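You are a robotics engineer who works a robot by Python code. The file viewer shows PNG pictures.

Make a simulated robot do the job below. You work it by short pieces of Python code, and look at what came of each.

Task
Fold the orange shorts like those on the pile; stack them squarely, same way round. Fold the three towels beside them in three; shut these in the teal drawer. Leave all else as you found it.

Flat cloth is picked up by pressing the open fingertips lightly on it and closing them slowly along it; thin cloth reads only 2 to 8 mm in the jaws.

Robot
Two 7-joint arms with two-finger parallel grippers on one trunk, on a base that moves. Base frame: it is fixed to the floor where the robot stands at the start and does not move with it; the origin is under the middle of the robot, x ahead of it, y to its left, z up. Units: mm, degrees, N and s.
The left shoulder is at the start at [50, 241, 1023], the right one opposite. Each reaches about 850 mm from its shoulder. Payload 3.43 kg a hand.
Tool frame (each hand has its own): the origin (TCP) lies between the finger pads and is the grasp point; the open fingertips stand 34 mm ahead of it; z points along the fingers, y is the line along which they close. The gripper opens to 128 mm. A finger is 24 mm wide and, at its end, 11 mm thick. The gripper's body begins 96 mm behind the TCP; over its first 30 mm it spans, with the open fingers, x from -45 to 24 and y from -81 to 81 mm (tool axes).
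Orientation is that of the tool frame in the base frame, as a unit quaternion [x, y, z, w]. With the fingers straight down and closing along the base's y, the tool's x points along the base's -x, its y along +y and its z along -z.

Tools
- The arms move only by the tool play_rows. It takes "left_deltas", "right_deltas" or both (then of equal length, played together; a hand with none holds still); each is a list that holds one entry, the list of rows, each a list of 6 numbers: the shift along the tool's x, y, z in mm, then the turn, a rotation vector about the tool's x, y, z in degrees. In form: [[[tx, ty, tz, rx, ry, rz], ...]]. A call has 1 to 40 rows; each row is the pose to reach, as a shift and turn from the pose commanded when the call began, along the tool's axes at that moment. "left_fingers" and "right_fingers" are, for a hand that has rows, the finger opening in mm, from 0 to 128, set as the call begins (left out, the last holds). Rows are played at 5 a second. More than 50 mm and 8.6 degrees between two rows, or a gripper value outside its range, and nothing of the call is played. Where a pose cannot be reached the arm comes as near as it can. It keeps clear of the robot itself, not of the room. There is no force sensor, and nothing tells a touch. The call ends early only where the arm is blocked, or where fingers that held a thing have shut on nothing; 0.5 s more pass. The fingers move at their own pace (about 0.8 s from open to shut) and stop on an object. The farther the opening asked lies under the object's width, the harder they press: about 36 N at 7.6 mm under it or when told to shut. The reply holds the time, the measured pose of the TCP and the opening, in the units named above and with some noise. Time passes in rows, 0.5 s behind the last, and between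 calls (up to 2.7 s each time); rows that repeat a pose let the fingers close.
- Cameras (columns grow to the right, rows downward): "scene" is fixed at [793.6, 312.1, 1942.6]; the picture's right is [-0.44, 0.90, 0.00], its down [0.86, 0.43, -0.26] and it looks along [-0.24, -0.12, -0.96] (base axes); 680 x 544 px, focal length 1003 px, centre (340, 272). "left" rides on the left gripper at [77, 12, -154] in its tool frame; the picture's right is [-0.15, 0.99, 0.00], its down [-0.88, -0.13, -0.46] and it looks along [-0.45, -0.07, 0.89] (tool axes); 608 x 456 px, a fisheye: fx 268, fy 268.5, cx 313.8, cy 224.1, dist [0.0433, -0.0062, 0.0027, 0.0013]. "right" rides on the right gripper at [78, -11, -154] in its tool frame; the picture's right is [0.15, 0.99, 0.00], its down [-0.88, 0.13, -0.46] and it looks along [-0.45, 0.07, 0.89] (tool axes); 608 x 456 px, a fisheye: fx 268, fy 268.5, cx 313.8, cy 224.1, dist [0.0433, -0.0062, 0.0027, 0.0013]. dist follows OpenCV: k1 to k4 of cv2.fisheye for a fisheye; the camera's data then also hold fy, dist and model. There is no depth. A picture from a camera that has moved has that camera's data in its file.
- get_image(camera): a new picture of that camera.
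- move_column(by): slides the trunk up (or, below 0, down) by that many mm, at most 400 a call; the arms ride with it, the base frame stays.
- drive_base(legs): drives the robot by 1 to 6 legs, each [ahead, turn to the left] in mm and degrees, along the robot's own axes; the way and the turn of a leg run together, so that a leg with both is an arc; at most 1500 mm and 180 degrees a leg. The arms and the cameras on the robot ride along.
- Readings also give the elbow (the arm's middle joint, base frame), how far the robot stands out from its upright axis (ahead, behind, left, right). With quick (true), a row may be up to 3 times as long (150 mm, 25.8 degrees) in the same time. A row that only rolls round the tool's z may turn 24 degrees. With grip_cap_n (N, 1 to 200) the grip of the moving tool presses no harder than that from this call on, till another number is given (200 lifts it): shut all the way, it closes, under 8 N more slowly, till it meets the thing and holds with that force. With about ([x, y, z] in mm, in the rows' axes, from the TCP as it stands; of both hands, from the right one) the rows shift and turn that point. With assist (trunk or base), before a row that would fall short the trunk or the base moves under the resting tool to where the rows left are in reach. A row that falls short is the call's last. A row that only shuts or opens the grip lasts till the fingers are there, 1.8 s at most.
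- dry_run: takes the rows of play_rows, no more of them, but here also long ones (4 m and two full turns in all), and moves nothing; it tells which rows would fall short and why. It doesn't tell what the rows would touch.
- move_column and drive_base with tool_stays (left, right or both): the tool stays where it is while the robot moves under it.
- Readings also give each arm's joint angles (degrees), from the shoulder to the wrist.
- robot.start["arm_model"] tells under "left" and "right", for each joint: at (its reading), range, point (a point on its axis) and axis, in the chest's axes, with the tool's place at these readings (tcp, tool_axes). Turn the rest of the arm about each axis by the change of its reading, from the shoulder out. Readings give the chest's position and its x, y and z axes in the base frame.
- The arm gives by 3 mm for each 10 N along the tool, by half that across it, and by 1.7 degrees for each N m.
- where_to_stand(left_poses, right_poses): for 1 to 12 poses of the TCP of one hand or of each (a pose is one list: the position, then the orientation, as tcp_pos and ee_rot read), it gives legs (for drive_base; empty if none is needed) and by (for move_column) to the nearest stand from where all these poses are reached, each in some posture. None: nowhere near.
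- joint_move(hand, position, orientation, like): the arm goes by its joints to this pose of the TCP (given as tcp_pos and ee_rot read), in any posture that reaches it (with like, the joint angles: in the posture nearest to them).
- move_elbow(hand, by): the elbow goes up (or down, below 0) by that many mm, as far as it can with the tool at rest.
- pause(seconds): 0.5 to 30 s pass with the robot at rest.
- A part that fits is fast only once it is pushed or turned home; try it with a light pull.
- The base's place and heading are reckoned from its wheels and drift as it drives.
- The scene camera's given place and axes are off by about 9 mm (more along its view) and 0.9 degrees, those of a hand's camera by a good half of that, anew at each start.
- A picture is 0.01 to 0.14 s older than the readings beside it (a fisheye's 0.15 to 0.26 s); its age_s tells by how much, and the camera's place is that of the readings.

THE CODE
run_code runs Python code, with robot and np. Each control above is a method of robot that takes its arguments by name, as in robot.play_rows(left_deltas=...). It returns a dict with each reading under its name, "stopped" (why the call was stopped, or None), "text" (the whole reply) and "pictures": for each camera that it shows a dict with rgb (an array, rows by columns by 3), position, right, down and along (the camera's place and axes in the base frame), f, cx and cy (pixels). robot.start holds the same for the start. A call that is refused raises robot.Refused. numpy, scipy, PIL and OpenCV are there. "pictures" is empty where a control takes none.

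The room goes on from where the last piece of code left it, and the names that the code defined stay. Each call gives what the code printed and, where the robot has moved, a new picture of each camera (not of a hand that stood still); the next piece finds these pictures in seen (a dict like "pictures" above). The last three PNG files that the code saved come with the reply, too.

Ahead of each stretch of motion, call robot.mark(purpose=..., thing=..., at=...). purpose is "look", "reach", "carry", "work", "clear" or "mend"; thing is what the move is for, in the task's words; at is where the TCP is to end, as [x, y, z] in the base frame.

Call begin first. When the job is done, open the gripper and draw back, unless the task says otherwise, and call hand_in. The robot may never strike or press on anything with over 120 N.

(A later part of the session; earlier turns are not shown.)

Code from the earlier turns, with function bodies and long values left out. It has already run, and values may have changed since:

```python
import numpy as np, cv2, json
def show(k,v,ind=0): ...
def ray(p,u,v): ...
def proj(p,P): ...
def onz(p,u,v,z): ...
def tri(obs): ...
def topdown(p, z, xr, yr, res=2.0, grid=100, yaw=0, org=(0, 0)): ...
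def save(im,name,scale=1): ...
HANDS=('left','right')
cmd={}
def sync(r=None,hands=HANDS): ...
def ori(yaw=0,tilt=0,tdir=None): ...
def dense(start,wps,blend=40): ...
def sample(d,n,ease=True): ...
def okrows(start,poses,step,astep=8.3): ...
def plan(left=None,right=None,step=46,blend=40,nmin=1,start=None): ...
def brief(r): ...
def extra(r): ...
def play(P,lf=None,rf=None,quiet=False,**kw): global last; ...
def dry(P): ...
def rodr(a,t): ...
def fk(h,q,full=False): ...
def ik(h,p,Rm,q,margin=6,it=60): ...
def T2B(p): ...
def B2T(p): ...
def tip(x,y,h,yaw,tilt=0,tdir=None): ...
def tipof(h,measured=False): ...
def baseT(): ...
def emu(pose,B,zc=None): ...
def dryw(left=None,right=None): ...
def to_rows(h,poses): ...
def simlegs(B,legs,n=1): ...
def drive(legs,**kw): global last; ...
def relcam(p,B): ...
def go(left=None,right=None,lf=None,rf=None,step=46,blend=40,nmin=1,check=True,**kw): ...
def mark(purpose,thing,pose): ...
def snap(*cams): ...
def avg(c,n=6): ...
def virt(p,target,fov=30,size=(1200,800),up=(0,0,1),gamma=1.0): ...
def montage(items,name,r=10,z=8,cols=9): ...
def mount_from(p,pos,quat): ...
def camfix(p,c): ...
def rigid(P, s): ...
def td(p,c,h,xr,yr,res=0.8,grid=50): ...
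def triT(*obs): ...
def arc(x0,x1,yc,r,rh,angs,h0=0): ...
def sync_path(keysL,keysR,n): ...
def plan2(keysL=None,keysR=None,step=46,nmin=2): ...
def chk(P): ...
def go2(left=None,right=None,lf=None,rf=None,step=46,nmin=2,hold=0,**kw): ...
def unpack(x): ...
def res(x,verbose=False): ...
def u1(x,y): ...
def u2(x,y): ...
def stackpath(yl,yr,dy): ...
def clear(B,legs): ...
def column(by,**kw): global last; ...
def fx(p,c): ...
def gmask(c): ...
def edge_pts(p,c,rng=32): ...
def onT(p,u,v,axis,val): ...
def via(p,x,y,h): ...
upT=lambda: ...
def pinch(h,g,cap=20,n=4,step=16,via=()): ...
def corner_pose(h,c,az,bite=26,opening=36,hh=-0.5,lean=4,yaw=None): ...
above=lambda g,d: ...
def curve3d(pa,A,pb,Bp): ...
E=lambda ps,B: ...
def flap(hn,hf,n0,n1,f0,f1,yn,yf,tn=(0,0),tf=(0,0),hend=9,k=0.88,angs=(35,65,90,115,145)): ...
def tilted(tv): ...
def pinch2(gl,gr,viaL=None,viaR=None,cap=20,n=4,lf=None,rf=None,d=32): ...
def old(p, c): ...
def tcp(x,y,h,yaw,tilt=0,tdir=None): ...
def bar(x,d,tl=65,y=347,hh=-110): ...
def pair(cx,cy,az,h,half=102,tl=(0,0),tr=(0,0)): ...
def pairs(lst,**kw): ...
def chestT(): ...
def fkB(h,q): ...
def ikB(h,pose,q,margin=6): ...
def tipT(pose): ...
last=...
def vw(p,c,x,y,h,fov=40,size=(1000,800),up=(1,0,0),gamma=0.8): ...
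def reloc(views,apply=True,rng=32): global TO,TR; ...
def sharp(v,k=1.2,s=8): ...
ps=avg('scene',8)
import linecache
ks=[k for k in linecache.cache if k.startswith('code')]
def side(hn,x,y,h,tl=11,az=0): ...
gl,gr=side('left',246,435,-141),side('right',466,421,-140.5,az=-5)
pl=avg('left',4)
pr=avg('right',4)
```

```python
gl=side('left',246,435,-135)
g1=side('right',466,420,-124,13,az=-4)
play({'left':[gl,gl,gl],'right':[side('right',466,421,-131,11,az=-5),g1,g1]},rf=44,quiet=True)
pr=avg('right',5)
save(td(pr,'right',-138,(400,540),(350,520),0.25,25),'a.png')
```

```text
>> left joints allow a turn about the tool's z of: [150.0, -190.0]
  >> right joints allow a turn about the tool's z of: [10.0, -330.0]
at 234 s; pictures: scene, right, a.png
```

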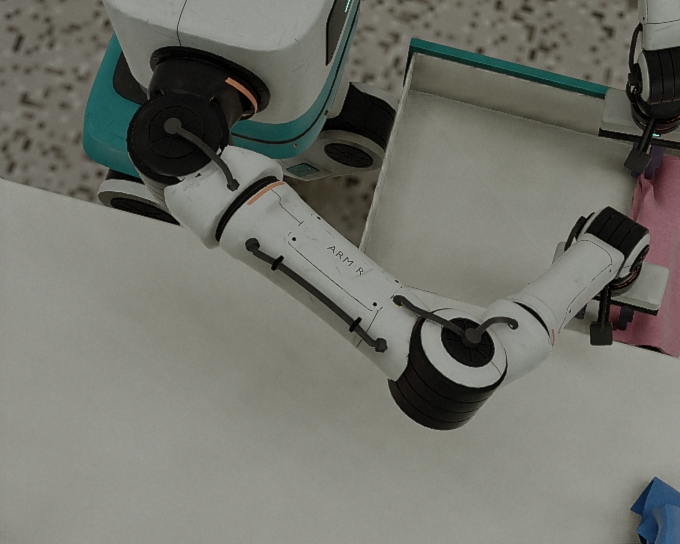

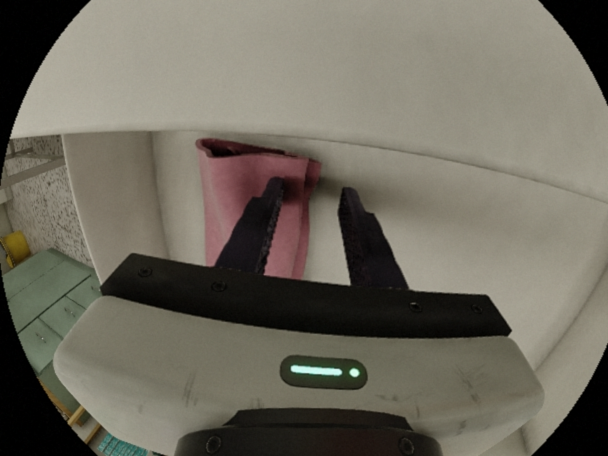

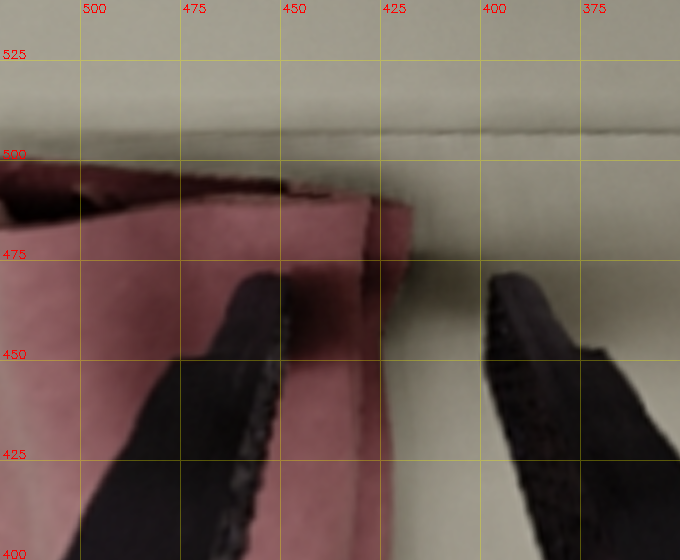

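```python
gr=side('right',466,433,-140,15,az=-2)
go2(right=[side('right',466,431,-120,14,az=-3),gr],step=12,quiet=True)
print('press err',np.array(last['right_tcp_pos'])-cmd['right'][0])
r=play({'right':[gr]*5},rf=0,grip_cap_n=35)
pr=avg('right',4)
save(vw(pr,'right',470,435,-140,45,(900,700),gamma=0.6)['rgb'],'a.png')
```

```text
>> right joints allow a turn about the tool's z of: [10.0, -330.0]
press err [-1.  -0.   4.3]
  >> right joints allow a turn about the tool's z of: [10.0, -330.0]
t=237.1 stopped=None base=[294.8, -60.6, 102.0] chest=[290.4, -64.1, 1089.7]
  left: [117.5, 456.6, 701.4] err=[0.1 0.6 3. ] ang=0.4 open=5.5 q=[89.0, 11.3, -119.4, 75.0, -94.9, 56.6, -20.4] elb=[-62.0, 227.0, 1075.0]
  right: [330.1, 502.4, 697.7] err=[-2.2  0.8  4.9] ang=0.9 open=4.5 q=[89.0, 27.6, -119.8, 87.0, -106.4, 52.9, 159.8] elb=[583.0, 339.0, 1075.0]
at 237 s; pictures: scene, right, a.png
```

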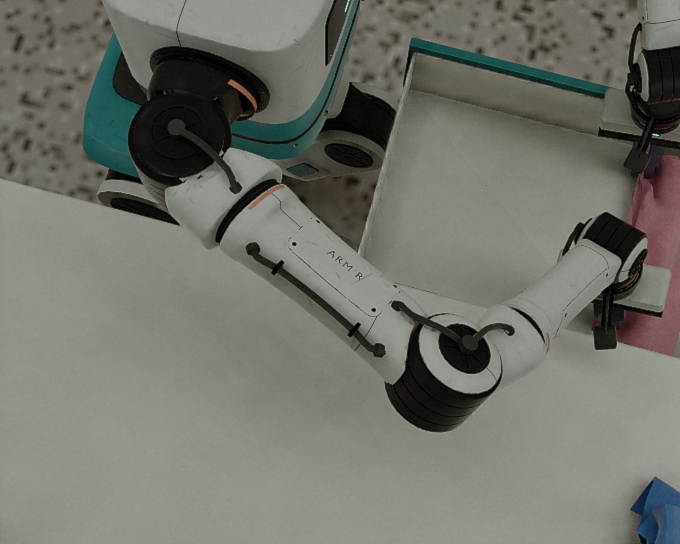

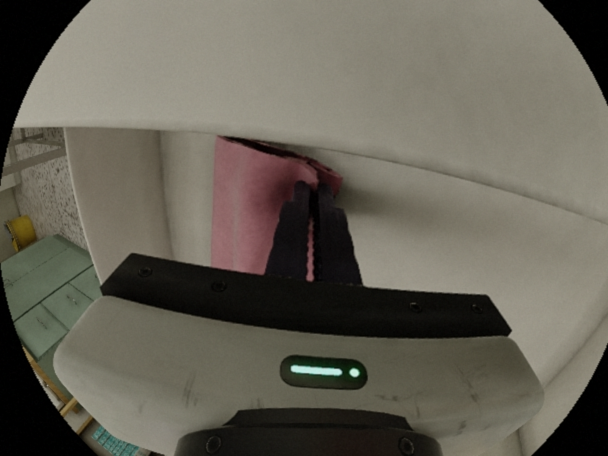

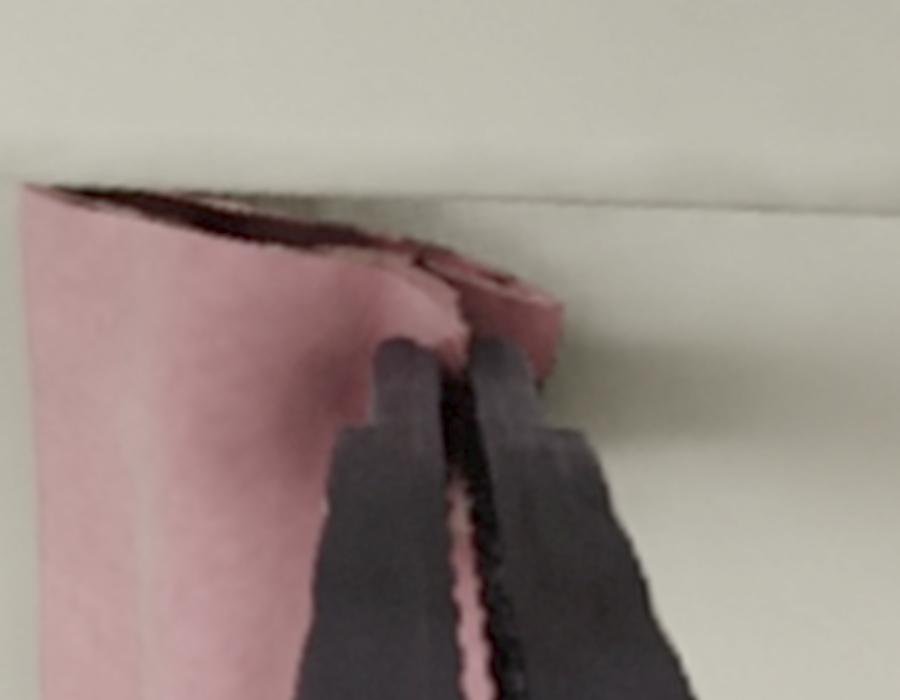

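```python
KL=[side('left',246,436,-130,12),side('left',247,448,-105,13),side('left',248,465,-70,14)]
KR=[side('right',466,434,-130,15,-2),side('right',465,447,-105,14,-1),side('right',465,465,-70,14)]
go2(KL,KR,lf=0,rf=0,step=24,grip_cap_n=60)
pl=avg('left',4); pr=avg('right',4)
save(vw(pr,'right',490,470,-120,50,(900,700),gamma=0.6)['rgb'],'a.png'); save(vw(pl,'left',300,460,-120,75,(900,900),gamma=0.6)['rgb'],'b.png')
```

```text
>> left joints allow a turn about the tool's z of: [140.0, -190.0]
  >> right joints allow a turn about the tool's z of: [20.0, -320.0]
t=238.5 stopped=None base=[294.8, -60.6, 102.0] chest=[290.4, -63.2, 1089.7]
  left: [112.5, 484.4, 763.1] err=[-0.4  0.4  0.1] ang=0.4 open=5.5 q=[94.5, 12.0, -116.1, 74.4, -91.9, 61.0, -23.9] elb=[-65.0, 226.0, 1105.0]
  right: [323.8, 533.2, 764.0] err=[-0.5 -0.   1. ] ang=0.1 open=4.5 q=[94.1, 27.4, -114.5, 82.1, -95.3, 59.9, 146.9] elb=[581.0, 339.0, 1102.0]
at 239 s; pictures: scene, right, left, a.png, b.png
```

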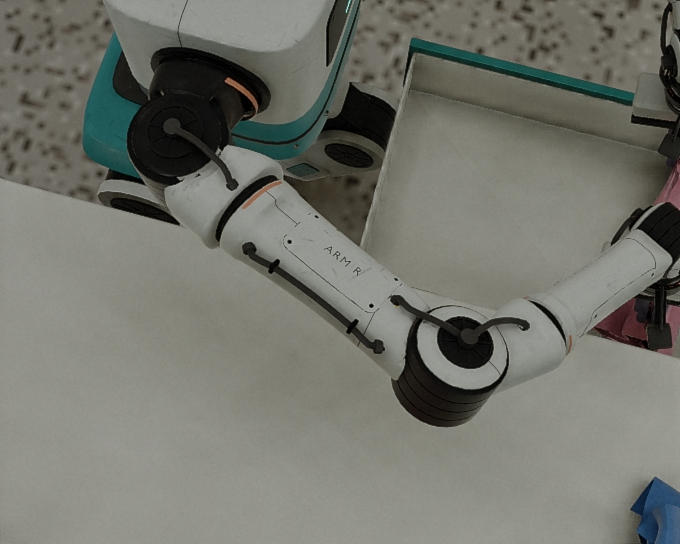

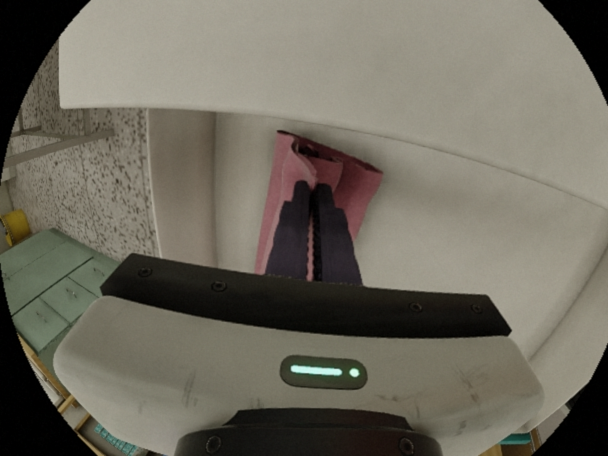

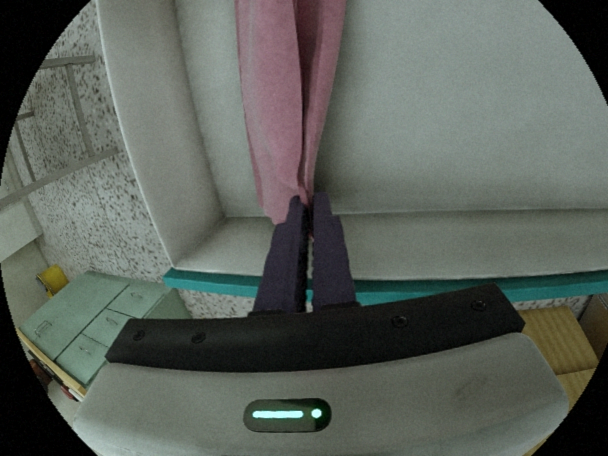

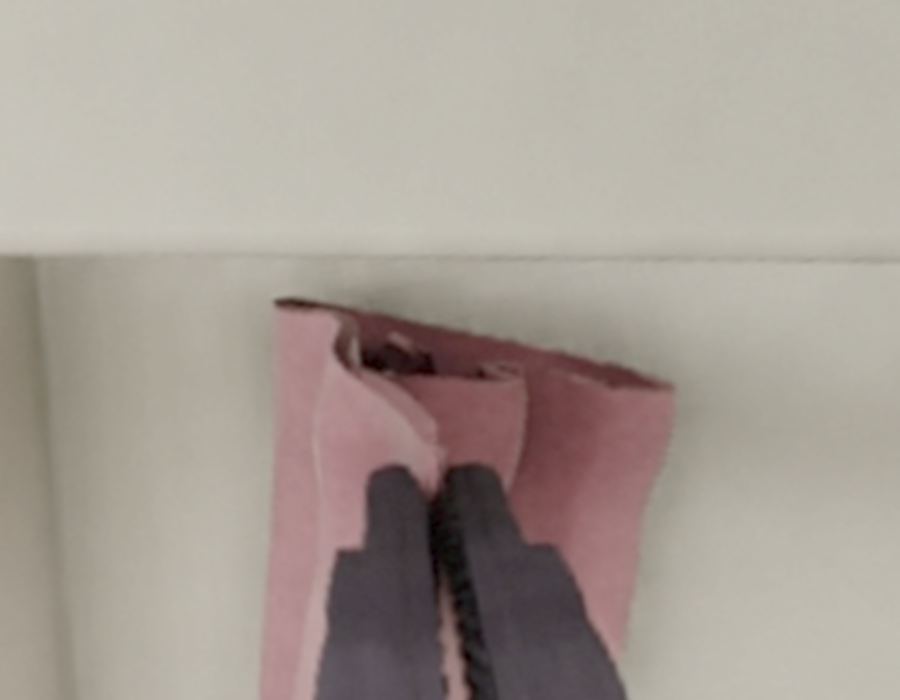

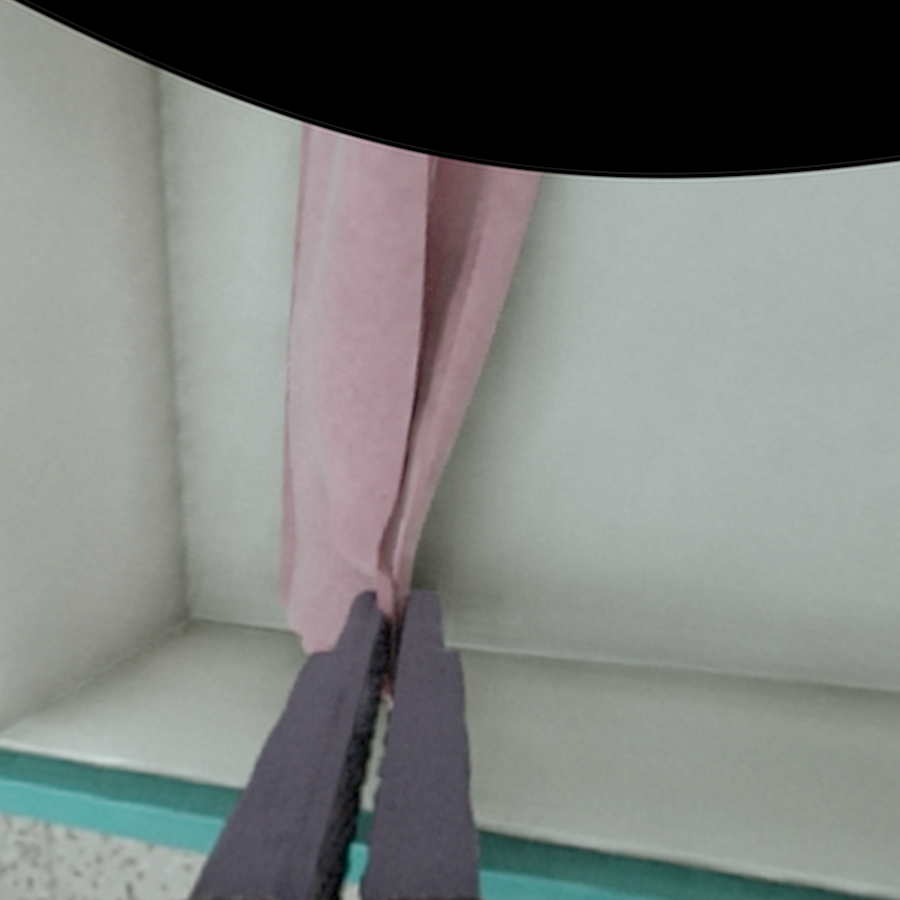

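```python
KL=[side('left',248,500,-10,14),side('left',247,535,40,16)]
KR=[side('right',466,500,-10,14),side('right',467,535,40,16)]
go2(KL,KR,step=36,hold=2)
pl=avg('left',5); pr=avg('right',6); ps=avg('scene',4)
save(sharp(vw(pr,'right',490,535,-40,45,(900,800),gamma=0.6)['rgb']),'a.png'); save(vw(pl,'left',300,535,-40,75,(900,900),gamma=0.6)['rgb'],'b.png')
```

```text
>> left joints allow a turn about the tool's z of: [130.0, -210.0]
  >> right joints allow a turn about the tool's z of: [40.0, -300.0]
t=240.3 stopped=None base=[294.8, -60.6, 102.0] chest=[290.4, -63.1, 1092.7]
  left: [96.2, 550.7, 872.7] err=[-0.1 -0.1  0. ] ang=0.3 open=5.5 q=[100.1, 7.6, -109.2, 57.1, -84.4, 70.3, -39.2] elb=[-41.0, 231.0, 1141.0]
  right: [309.6, 600.4, 873.2] err=[-1.  -0.3  0.5] ang=0.4 open=4.4 q=[100.6, 21.3, -108.7, 64.8, -85.5, 69.0, 132.6] elb=[548.0, 341.0, 1141.0]
at 241 s; pictures: scene, right, left, a.png, b.png
```

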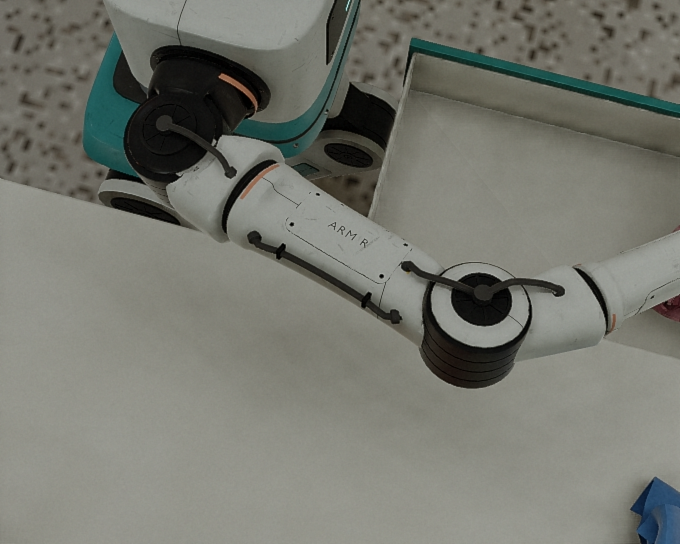

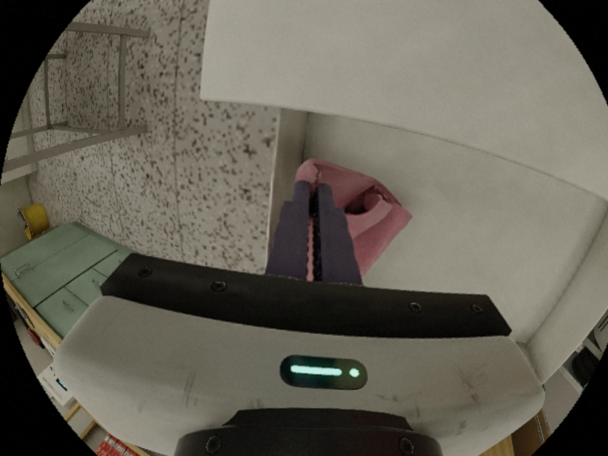

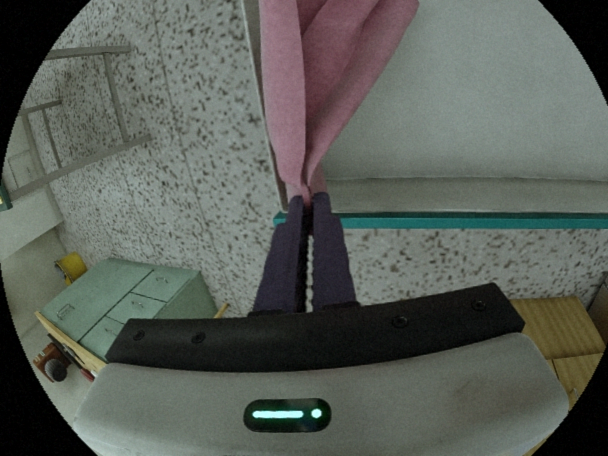

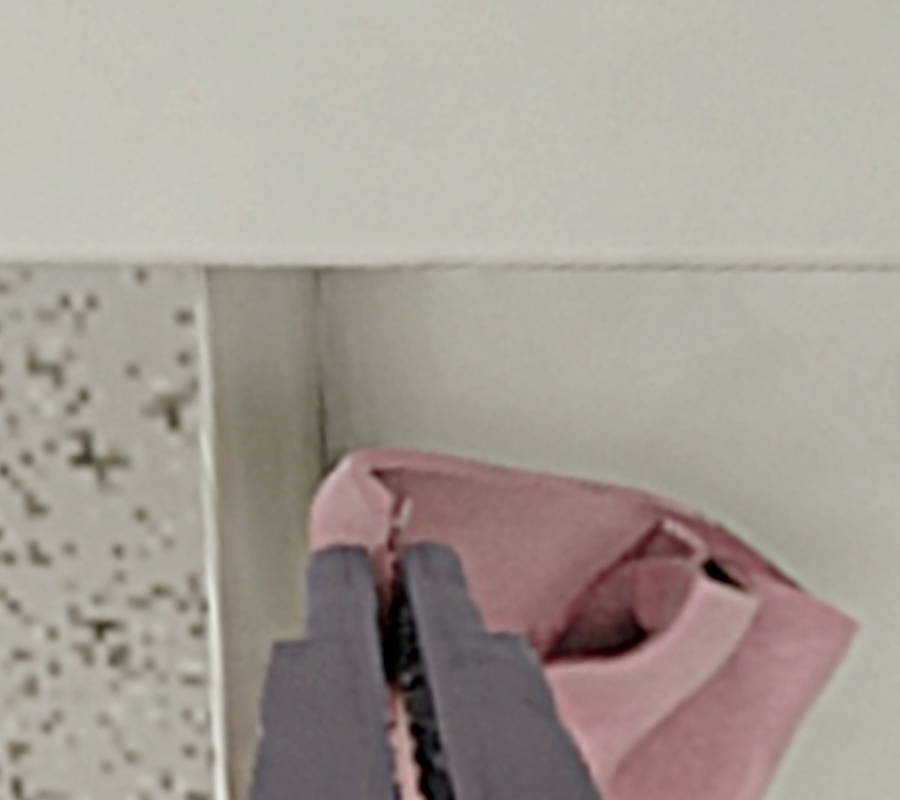

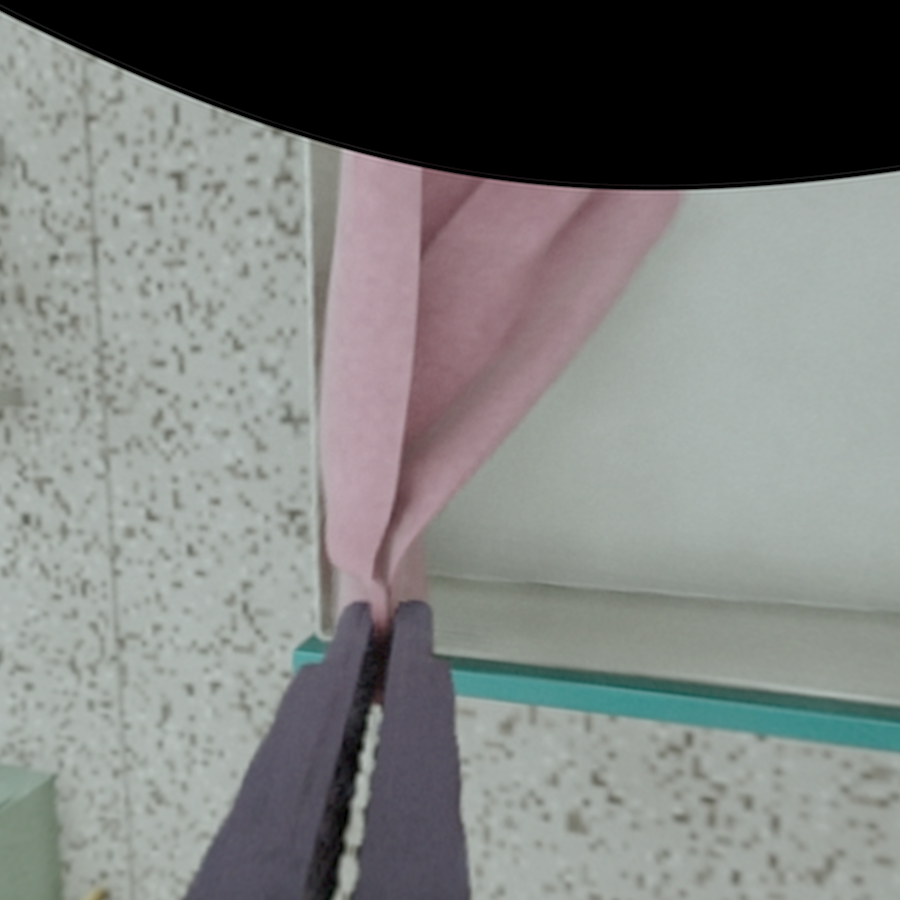

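```python
KL=[side('left',247,510,-30,14),side('left',247,475,-90,12),side('left',248,445,-128,10)]
KR=[side('right',465,495,0,13),side('right',458,450,-30,9,5),side('right',449,405,-55,5,10)]
go2(KL,KR,step=36,quiet=True)
play({'left':[KL[-1],KL[-1],side('left',248,447,-112,10),side('left',248,450,-80,10)]},lf=30)
for y,yaw in ((170,-150),(170,-140),(190,-150)):
    print(y,yaw); dryw(right=[tip(430,300,-65,-160),tip(405,y,-75,yaw)])
```

```text
>> left joints allow a turn about the tool's z of: [140.0, -200.0]
  >> right joints allow a turn about the tool's z of: [30.0, -310.0]
  >> left joints allow a turn about the tool's z of: [140.0, -200.0]
t=250.6 stopped=None base=[294.8, -60.6, 102.0] chest=[290.4, -63.1, 1092.0]
  left: [115.6, 471.6, 753.3] err=[-0.2 -0.  -0.2] ang=0.2 open=30.4 q=[93.1, 11.8, -115.9, 73.4, -89.0, 62.0, -26.0] elb=[-64.0, 227.0, 1100.0]
  right: [320.8, 476.7, 778.8] err=[-0.8  0.3 -0.1] ang=0.4 open=4.4 q=[95.8, 28.4, -112.7, 87.7, -88.0, 67.0, 137.8] elb=[586.0, 338.0, 1113.0]
170 -150
every row is in reach
170 -140
every row is in reach
190 -150
every row is in reach
at 251 s; pictures: scene, right, left
```

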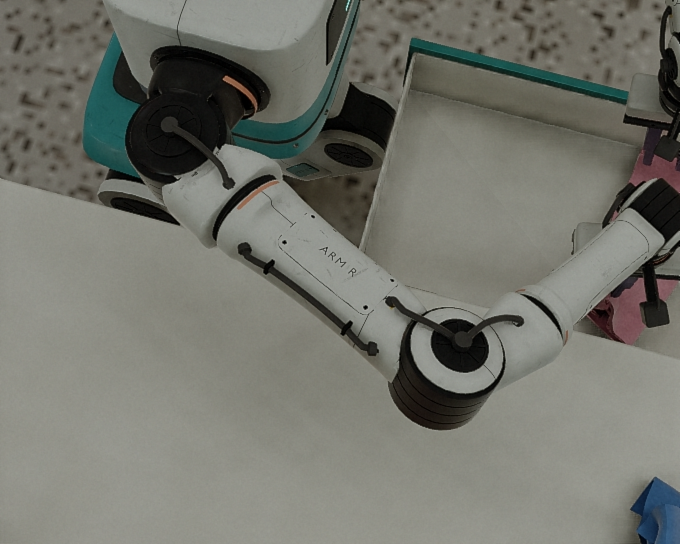

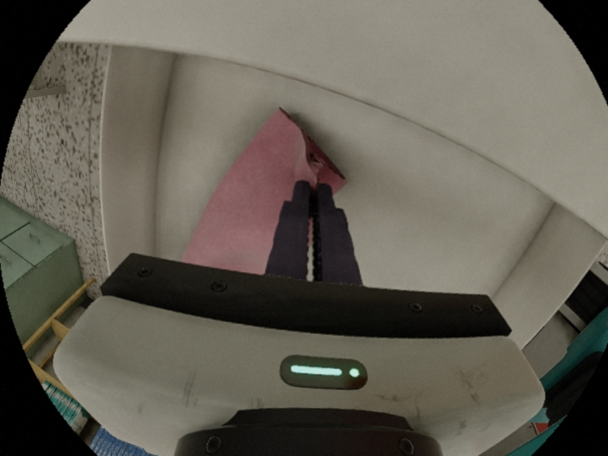

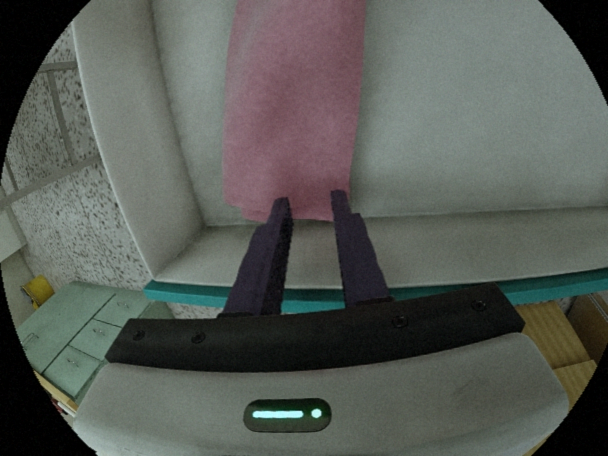

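```python
go2(right=[tip(435,310,-68,-162),tip(410,190,-85,-150)],step=34)
pl=avg('left',4); pr=avg('right',4); ps=avg('scene',4)
save(td(pl,'left',-140,(190,480),(250,600),0.4,50),'a.png')
save(td(ps,'scene',-140,(190,540),(100,560),0.5,50),'b.png')
```

```text
>> right joints allow a turn about the tool's z of: [20.0, -330.0]
t=252.8 stopped=None base=[294.8, -60.6, 102.0] chest=[290.3, -63.2, 1091.9]
  left: [115.9, 471.4, 753.4] err=[ 0.1 -0.2 -0.1] ang=0.2 open=30.4 q=[93.2, 11.7, -115.9, 73.5, -89.0, 62.1, -25.9] elb=[-64.0, 227.0, 1100.0]
  right: [330.6, 261.2, 748.9] err=[-0.6  0.3 -0.1] ang=0.3 open=4.4 q=[95.6, 29.7, -118.7, 126.2, -101.7, 66.4, 156.6] elb=[594.0, 336.0, 1109.0]
at 253 s; pictures: scene, right, a.png, b.png
```

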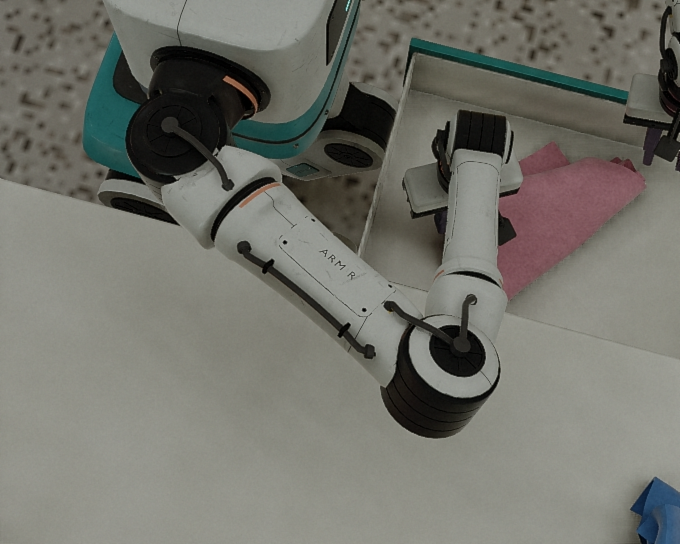

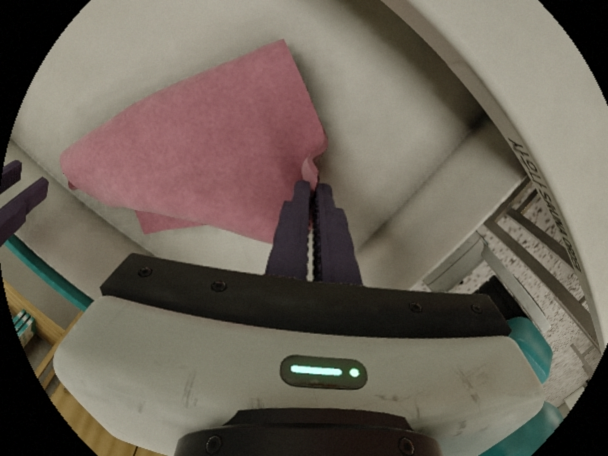

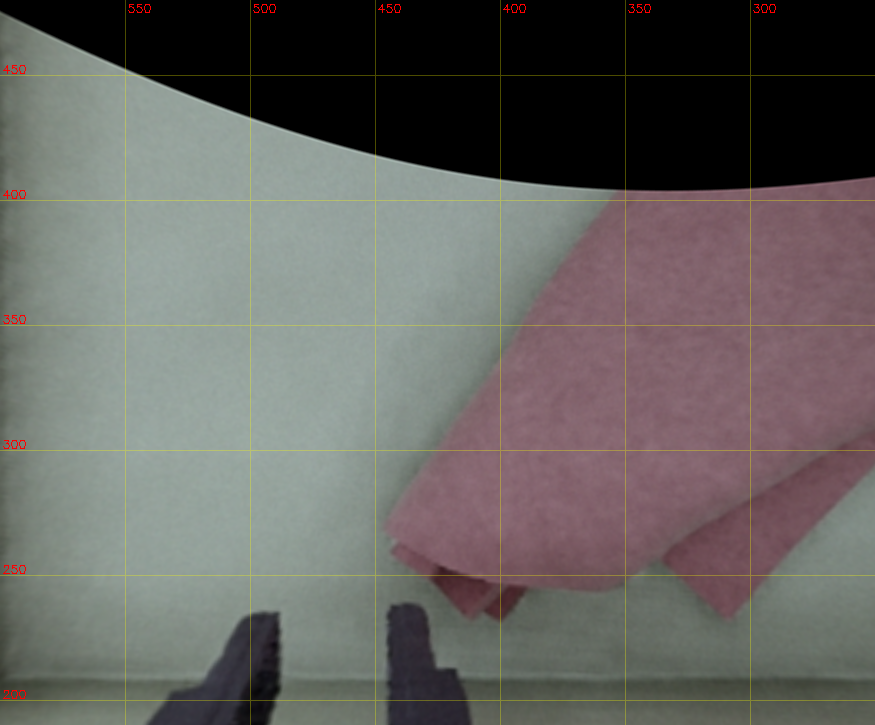

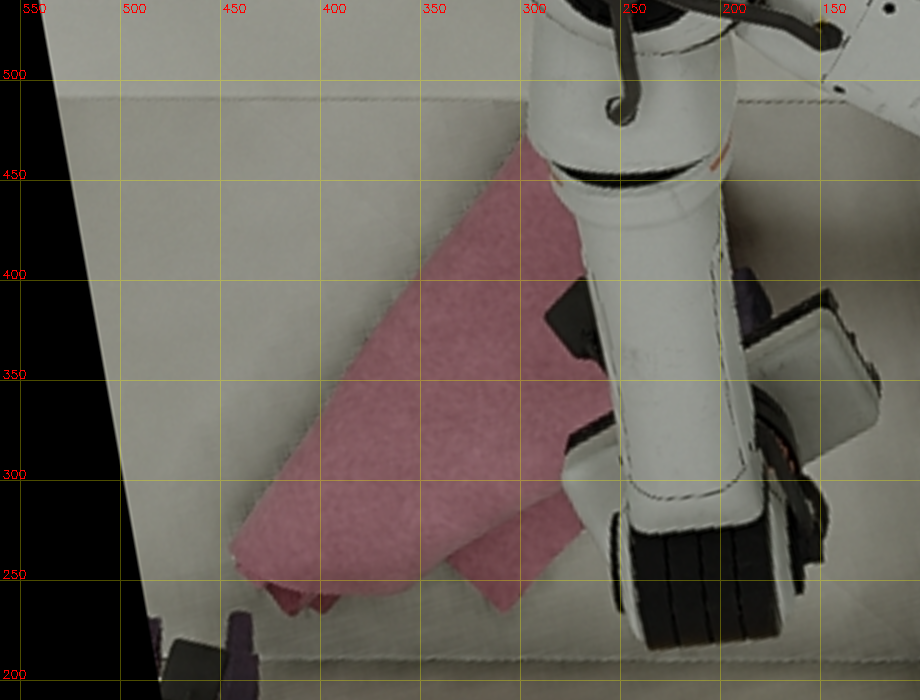

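```python
go2(left=[tip(246,410,-72,140),tip(246,356,-88,100,4,10)],lf=30,step=40)
pl=avg('left',6); pr=avg('right',6); ps=avg('scene',4)
save(td(pl,'left',-138,(200,380),(260,470),0.25,25),'a.png')
save(sharp(vw(pr,'right',260,350,-138,40,(1000,800),up=(0,0,1),gamma=0.7)['rgb']),'b.png')
save(td(ps,'scene',-138,(200,380),(260,470),0.25,25),'c.png')
```

```text
>> left joints allow a turn about the tool's z of: [70.0, -270.0]
t=255.6 stopped=None base=[294.8, -60.6, 102.0] chest=[290.3, -63.3, 1091.8]
  left: [131.0, 384.6, 745.6] err=[-0.7  0.2 -0.3] ang=0.2 open=30.4 q=[91.8, 20.3, -112.8, 89.5, -87.1, 63.8, -100.7] elb=[-106.0, 208.0, 1093.0]
  right: [330.7, 261.5, 748.9] err=[-0.5  0.6 -0.1] ang=0.2 open=4.4 q=[95.6, 29.7, -118.7, 126.2, -101.6, 66.3, 156.4] elb=[594.0, 336.0, 1109.0]
at 256 s; pictures: scene, left, a.png, b.png, c.png
```

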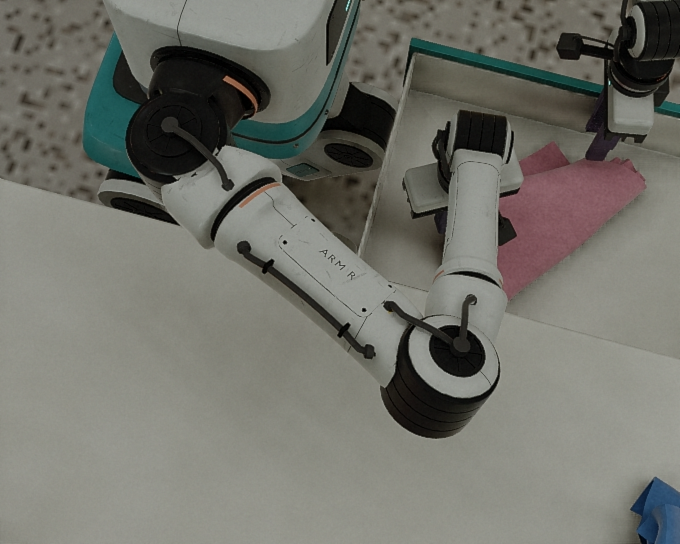

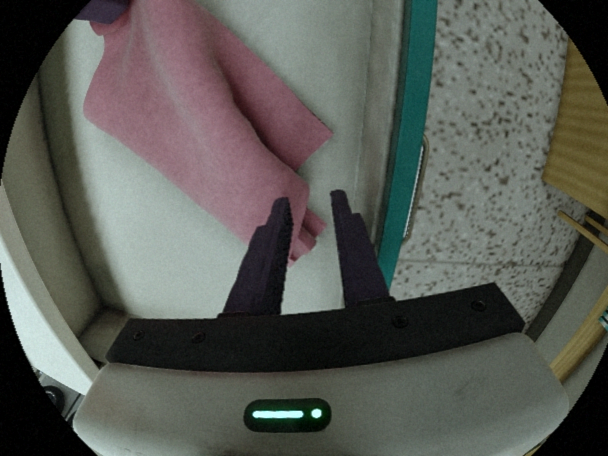

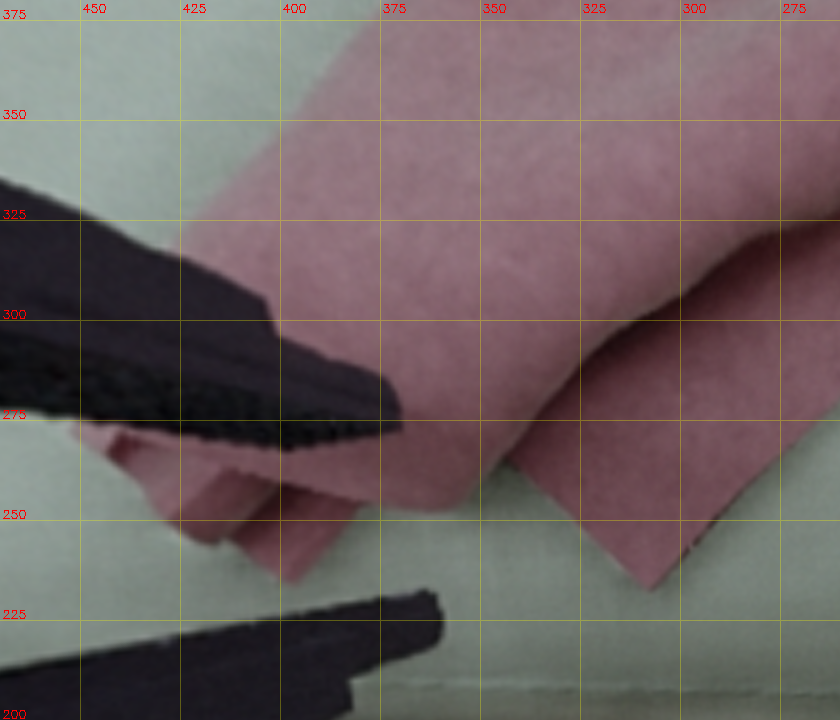

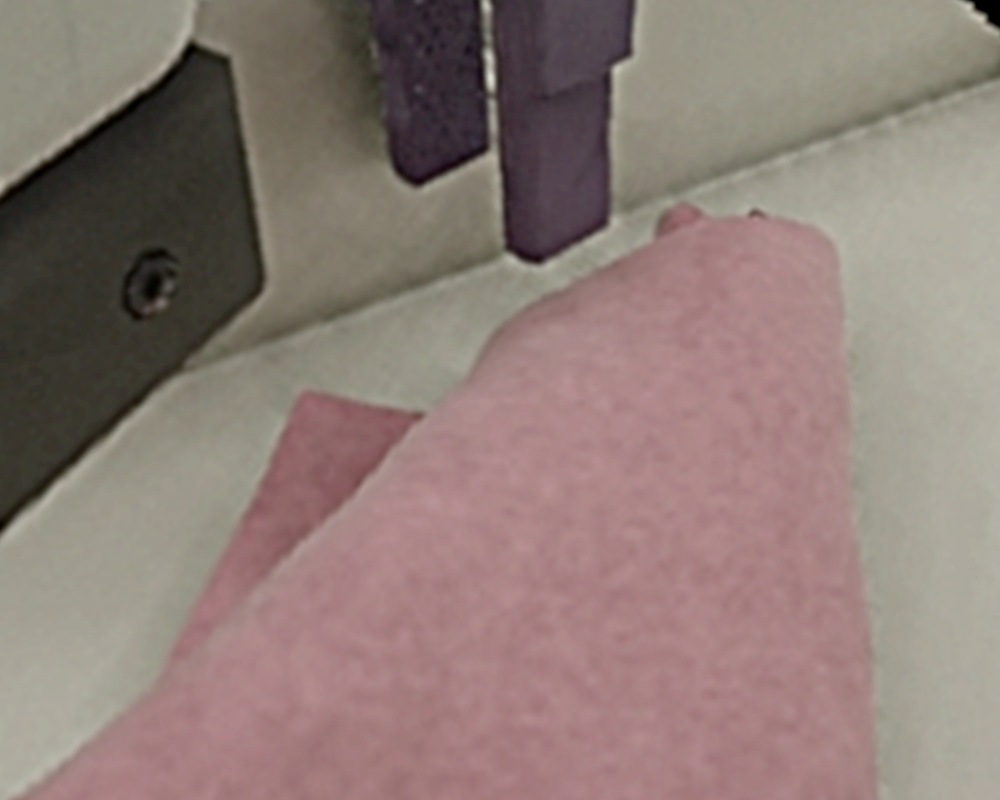

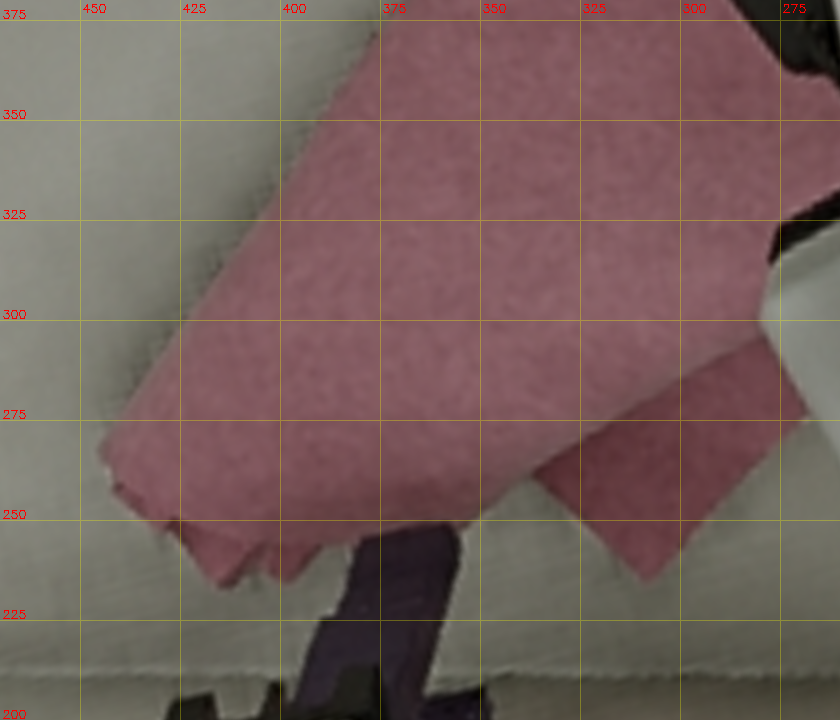

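```python
g=tip(254,357,-139,97,11,7)
go2(left=[above(g,25),g],lf=34,step=16,quiet=True)
print('press err',np.array(last['left_tcp_pos'])-cmd['left'][0])
pl=avg('left',4)
save(vw(pl,'left',260,357,-138,40,(900,700),up=(0,-1,0),gamma=0.6)['rgb'],'a.png')
```

```text
>> left joints allow a turn about the tool's z of: [60.0, -280.0]
press err [1.6 1.3 3.9]
at 257 s; pictures: scene, left, a.png
```

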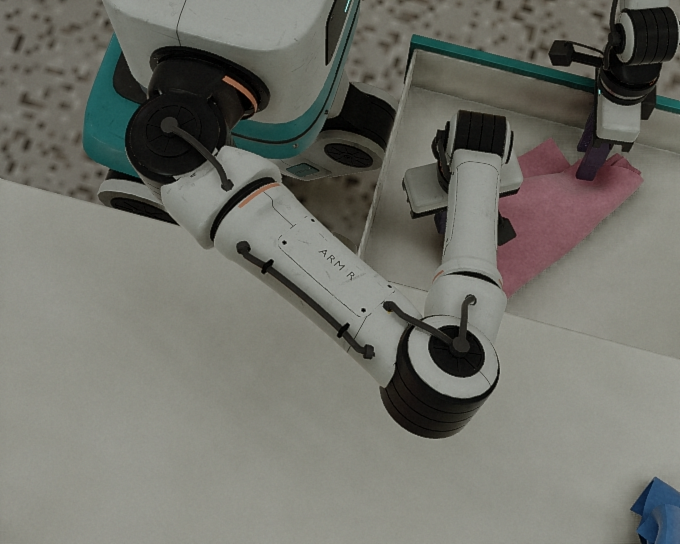

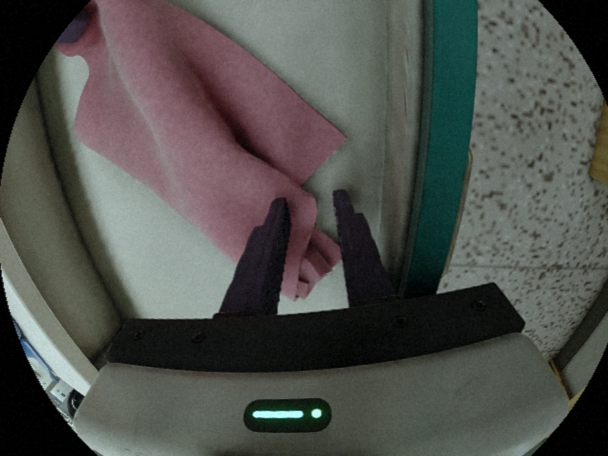

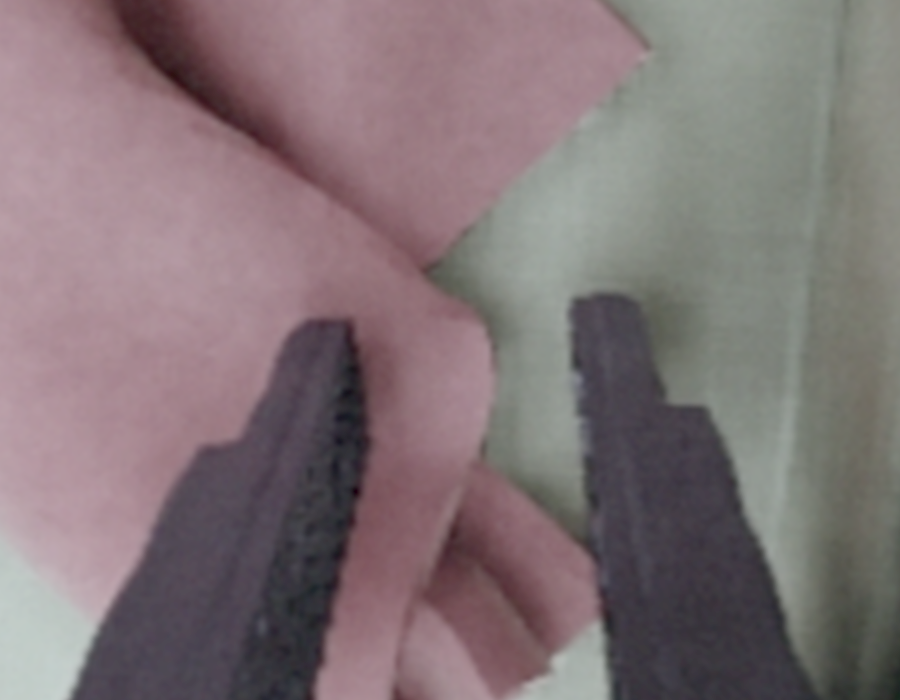

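```python
g=tip(254,357,-137,97,11,7)
play({'left':[g]*4},lf=0,grip_cap_n=22)
go2(left=[tip(256,357,-125,98,10,7),tip(262,355,-75,105,5,7)],lf=0,step=24,grip_cap_n=60)
pl=avg('left',4); pr=avg('right',4)
save(vw(pl,'left',290,340,-110,70,(900,700),up=(0,-1,0),gamma=0.6)['rgb'],'a.png')
save(sharp(vw(pr,'right',270,350,-110,50,(1000,800),up=(0,0,1),gamma=0.7)['rgb']),'b.png')
```

```text
>> left joints allow a turn about the tool's z of: [60.0, -280.0]
t=259.0 stopped=None base=[294.8, -60.6, 102.0] chest=[290.7, -63.6, 1091.8]
  left: [136.6, 387.2, 699.8] err=[1.3 1.3 3.4] ang=0.8 open=2.6 q=[84.9, 23.3, -112.8, 88.3, -91.0, 53.8, -106.7] elb=[-119.0, 198.0, 1058.0]
  right: [330.9, 261.3, 749.0] err=[-0.3  0.4  0. ] ang=0.2 open=4.4 q=[95.6, 29.7, -118.7, 126.1, -101.7, 66.3, 156.4] elb=[594.0, 336.0, 1109.0]
  >> left joints allow a turn about the tool's z of: [70.0, -270.0]
t=260.2 stopped=None base=[294.8, -60.6, 102.0] chest=[290.4, -63.1, 1091.7]
  left: [147.1, 387.2, 758.8] err=[ 0.2  0.2 -0.1] ang=0.3 open=2.6 q=[92.1, 19.1, -110.7, 89.4, -86.7, 65.1, -94.9] elb=[-100.0, 211.0, 1096.0]
  right: [330.7, 261.5, 749.0] err=[-0.5  0.6  0. ] ang=0.2 open=4.4 q=[95.6, 29.7, -118.7, 126.2, -101.6, 66.4, 156.4] elb=[594.0, 336.0, 1109.0]
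at 260 s; pictures: scene, left, a.png, b.png
```

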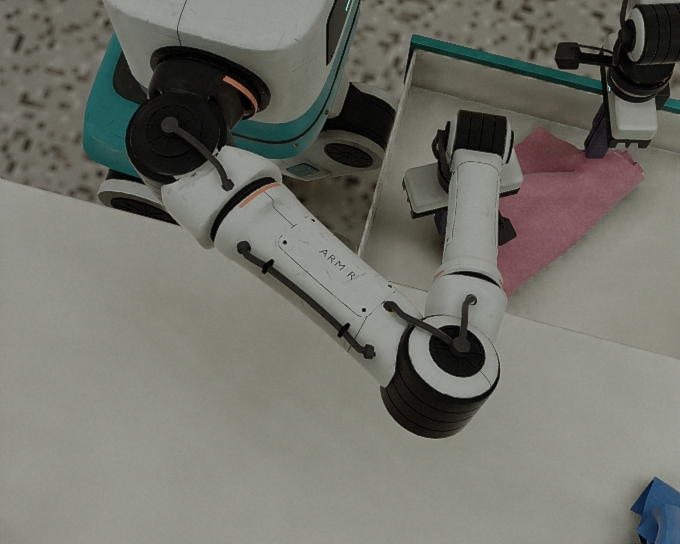

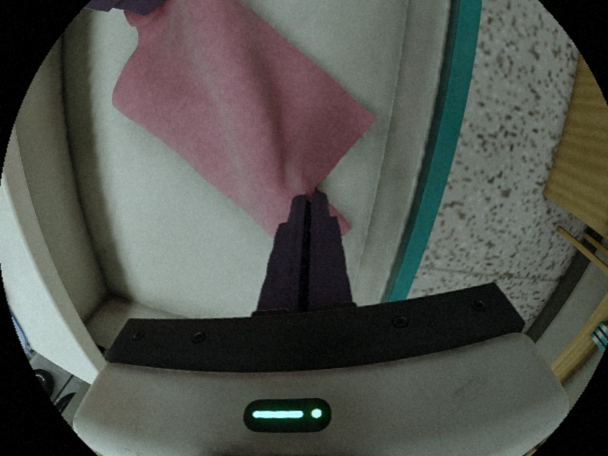

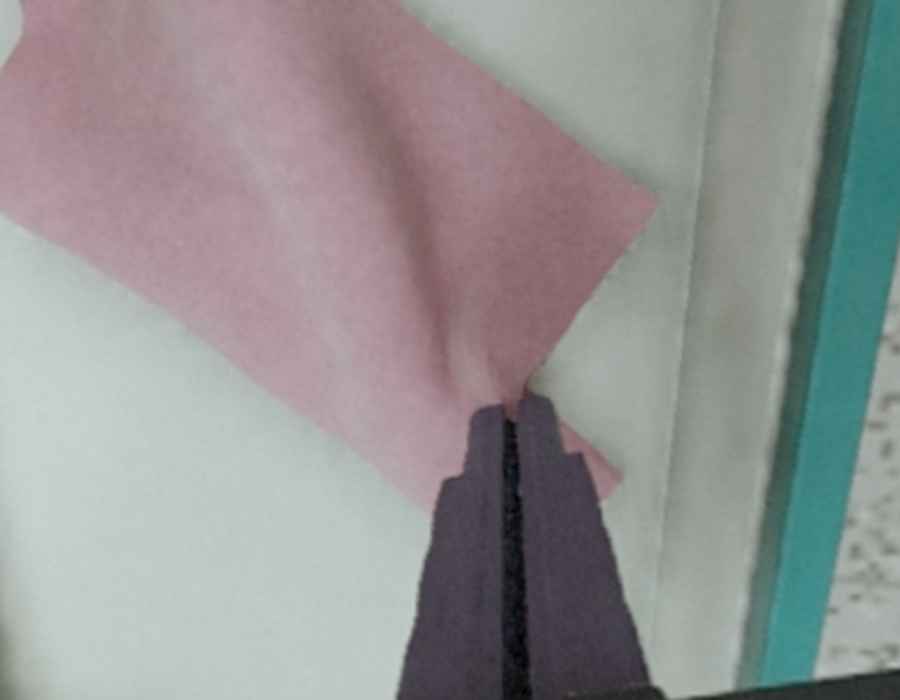

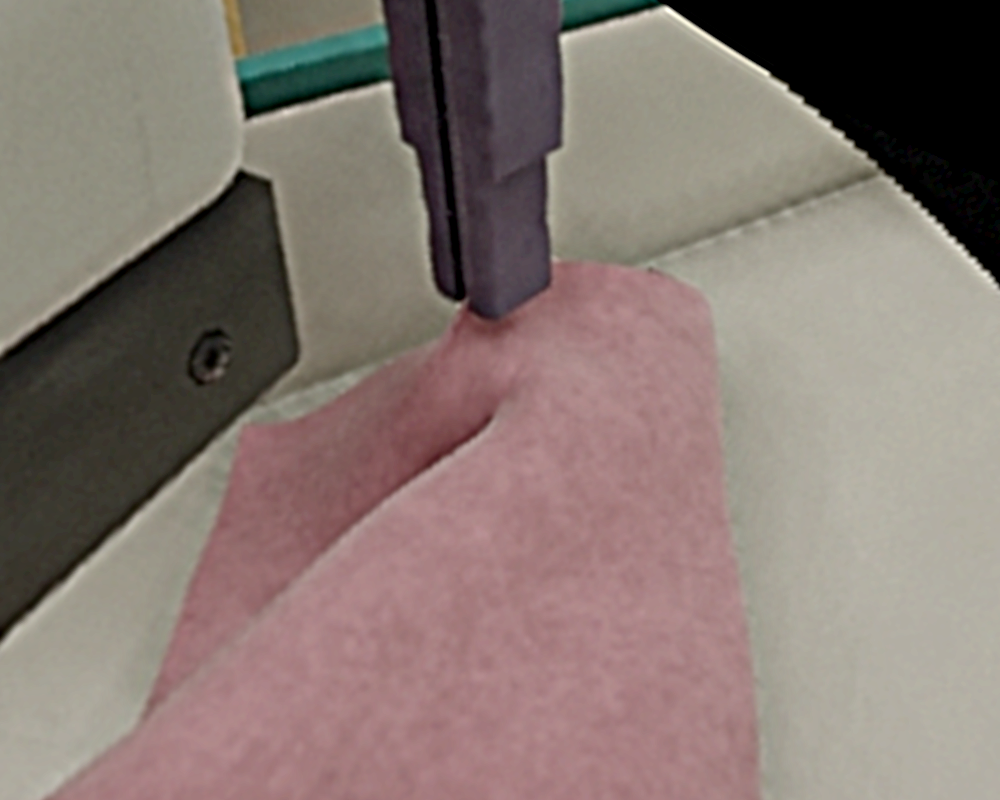

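```python
go2(left=[tip(278,372,-105,112,3,7),tip(292,388,-128,120,0,7)],step=26,quiet=True)
play({'left':[cmd['left'],tip(292,388,-120,120),tip(288,378,-95,124),tip(275,350,-85,130),tip(262,325,-88,135)]},lf=34,quiet=True)
pl=avg('left',6); pr=avg('right',6); ps=avg('scene',4)
save(td(pl,'left',-143,(190,440),(180,470),0.3,25),'a.png')
save(td(ps,'scene',-143,(190,440),(180,470),0.3,25),'c.png')
```

```text
>> left joints allow a turn about the tool's z of: [80.0, -260.0]
  >> left joints allow a turn about the tool's z of: [110.0, -230.0]
at 264 s; pictures: scene, left, a.png, c.png
```

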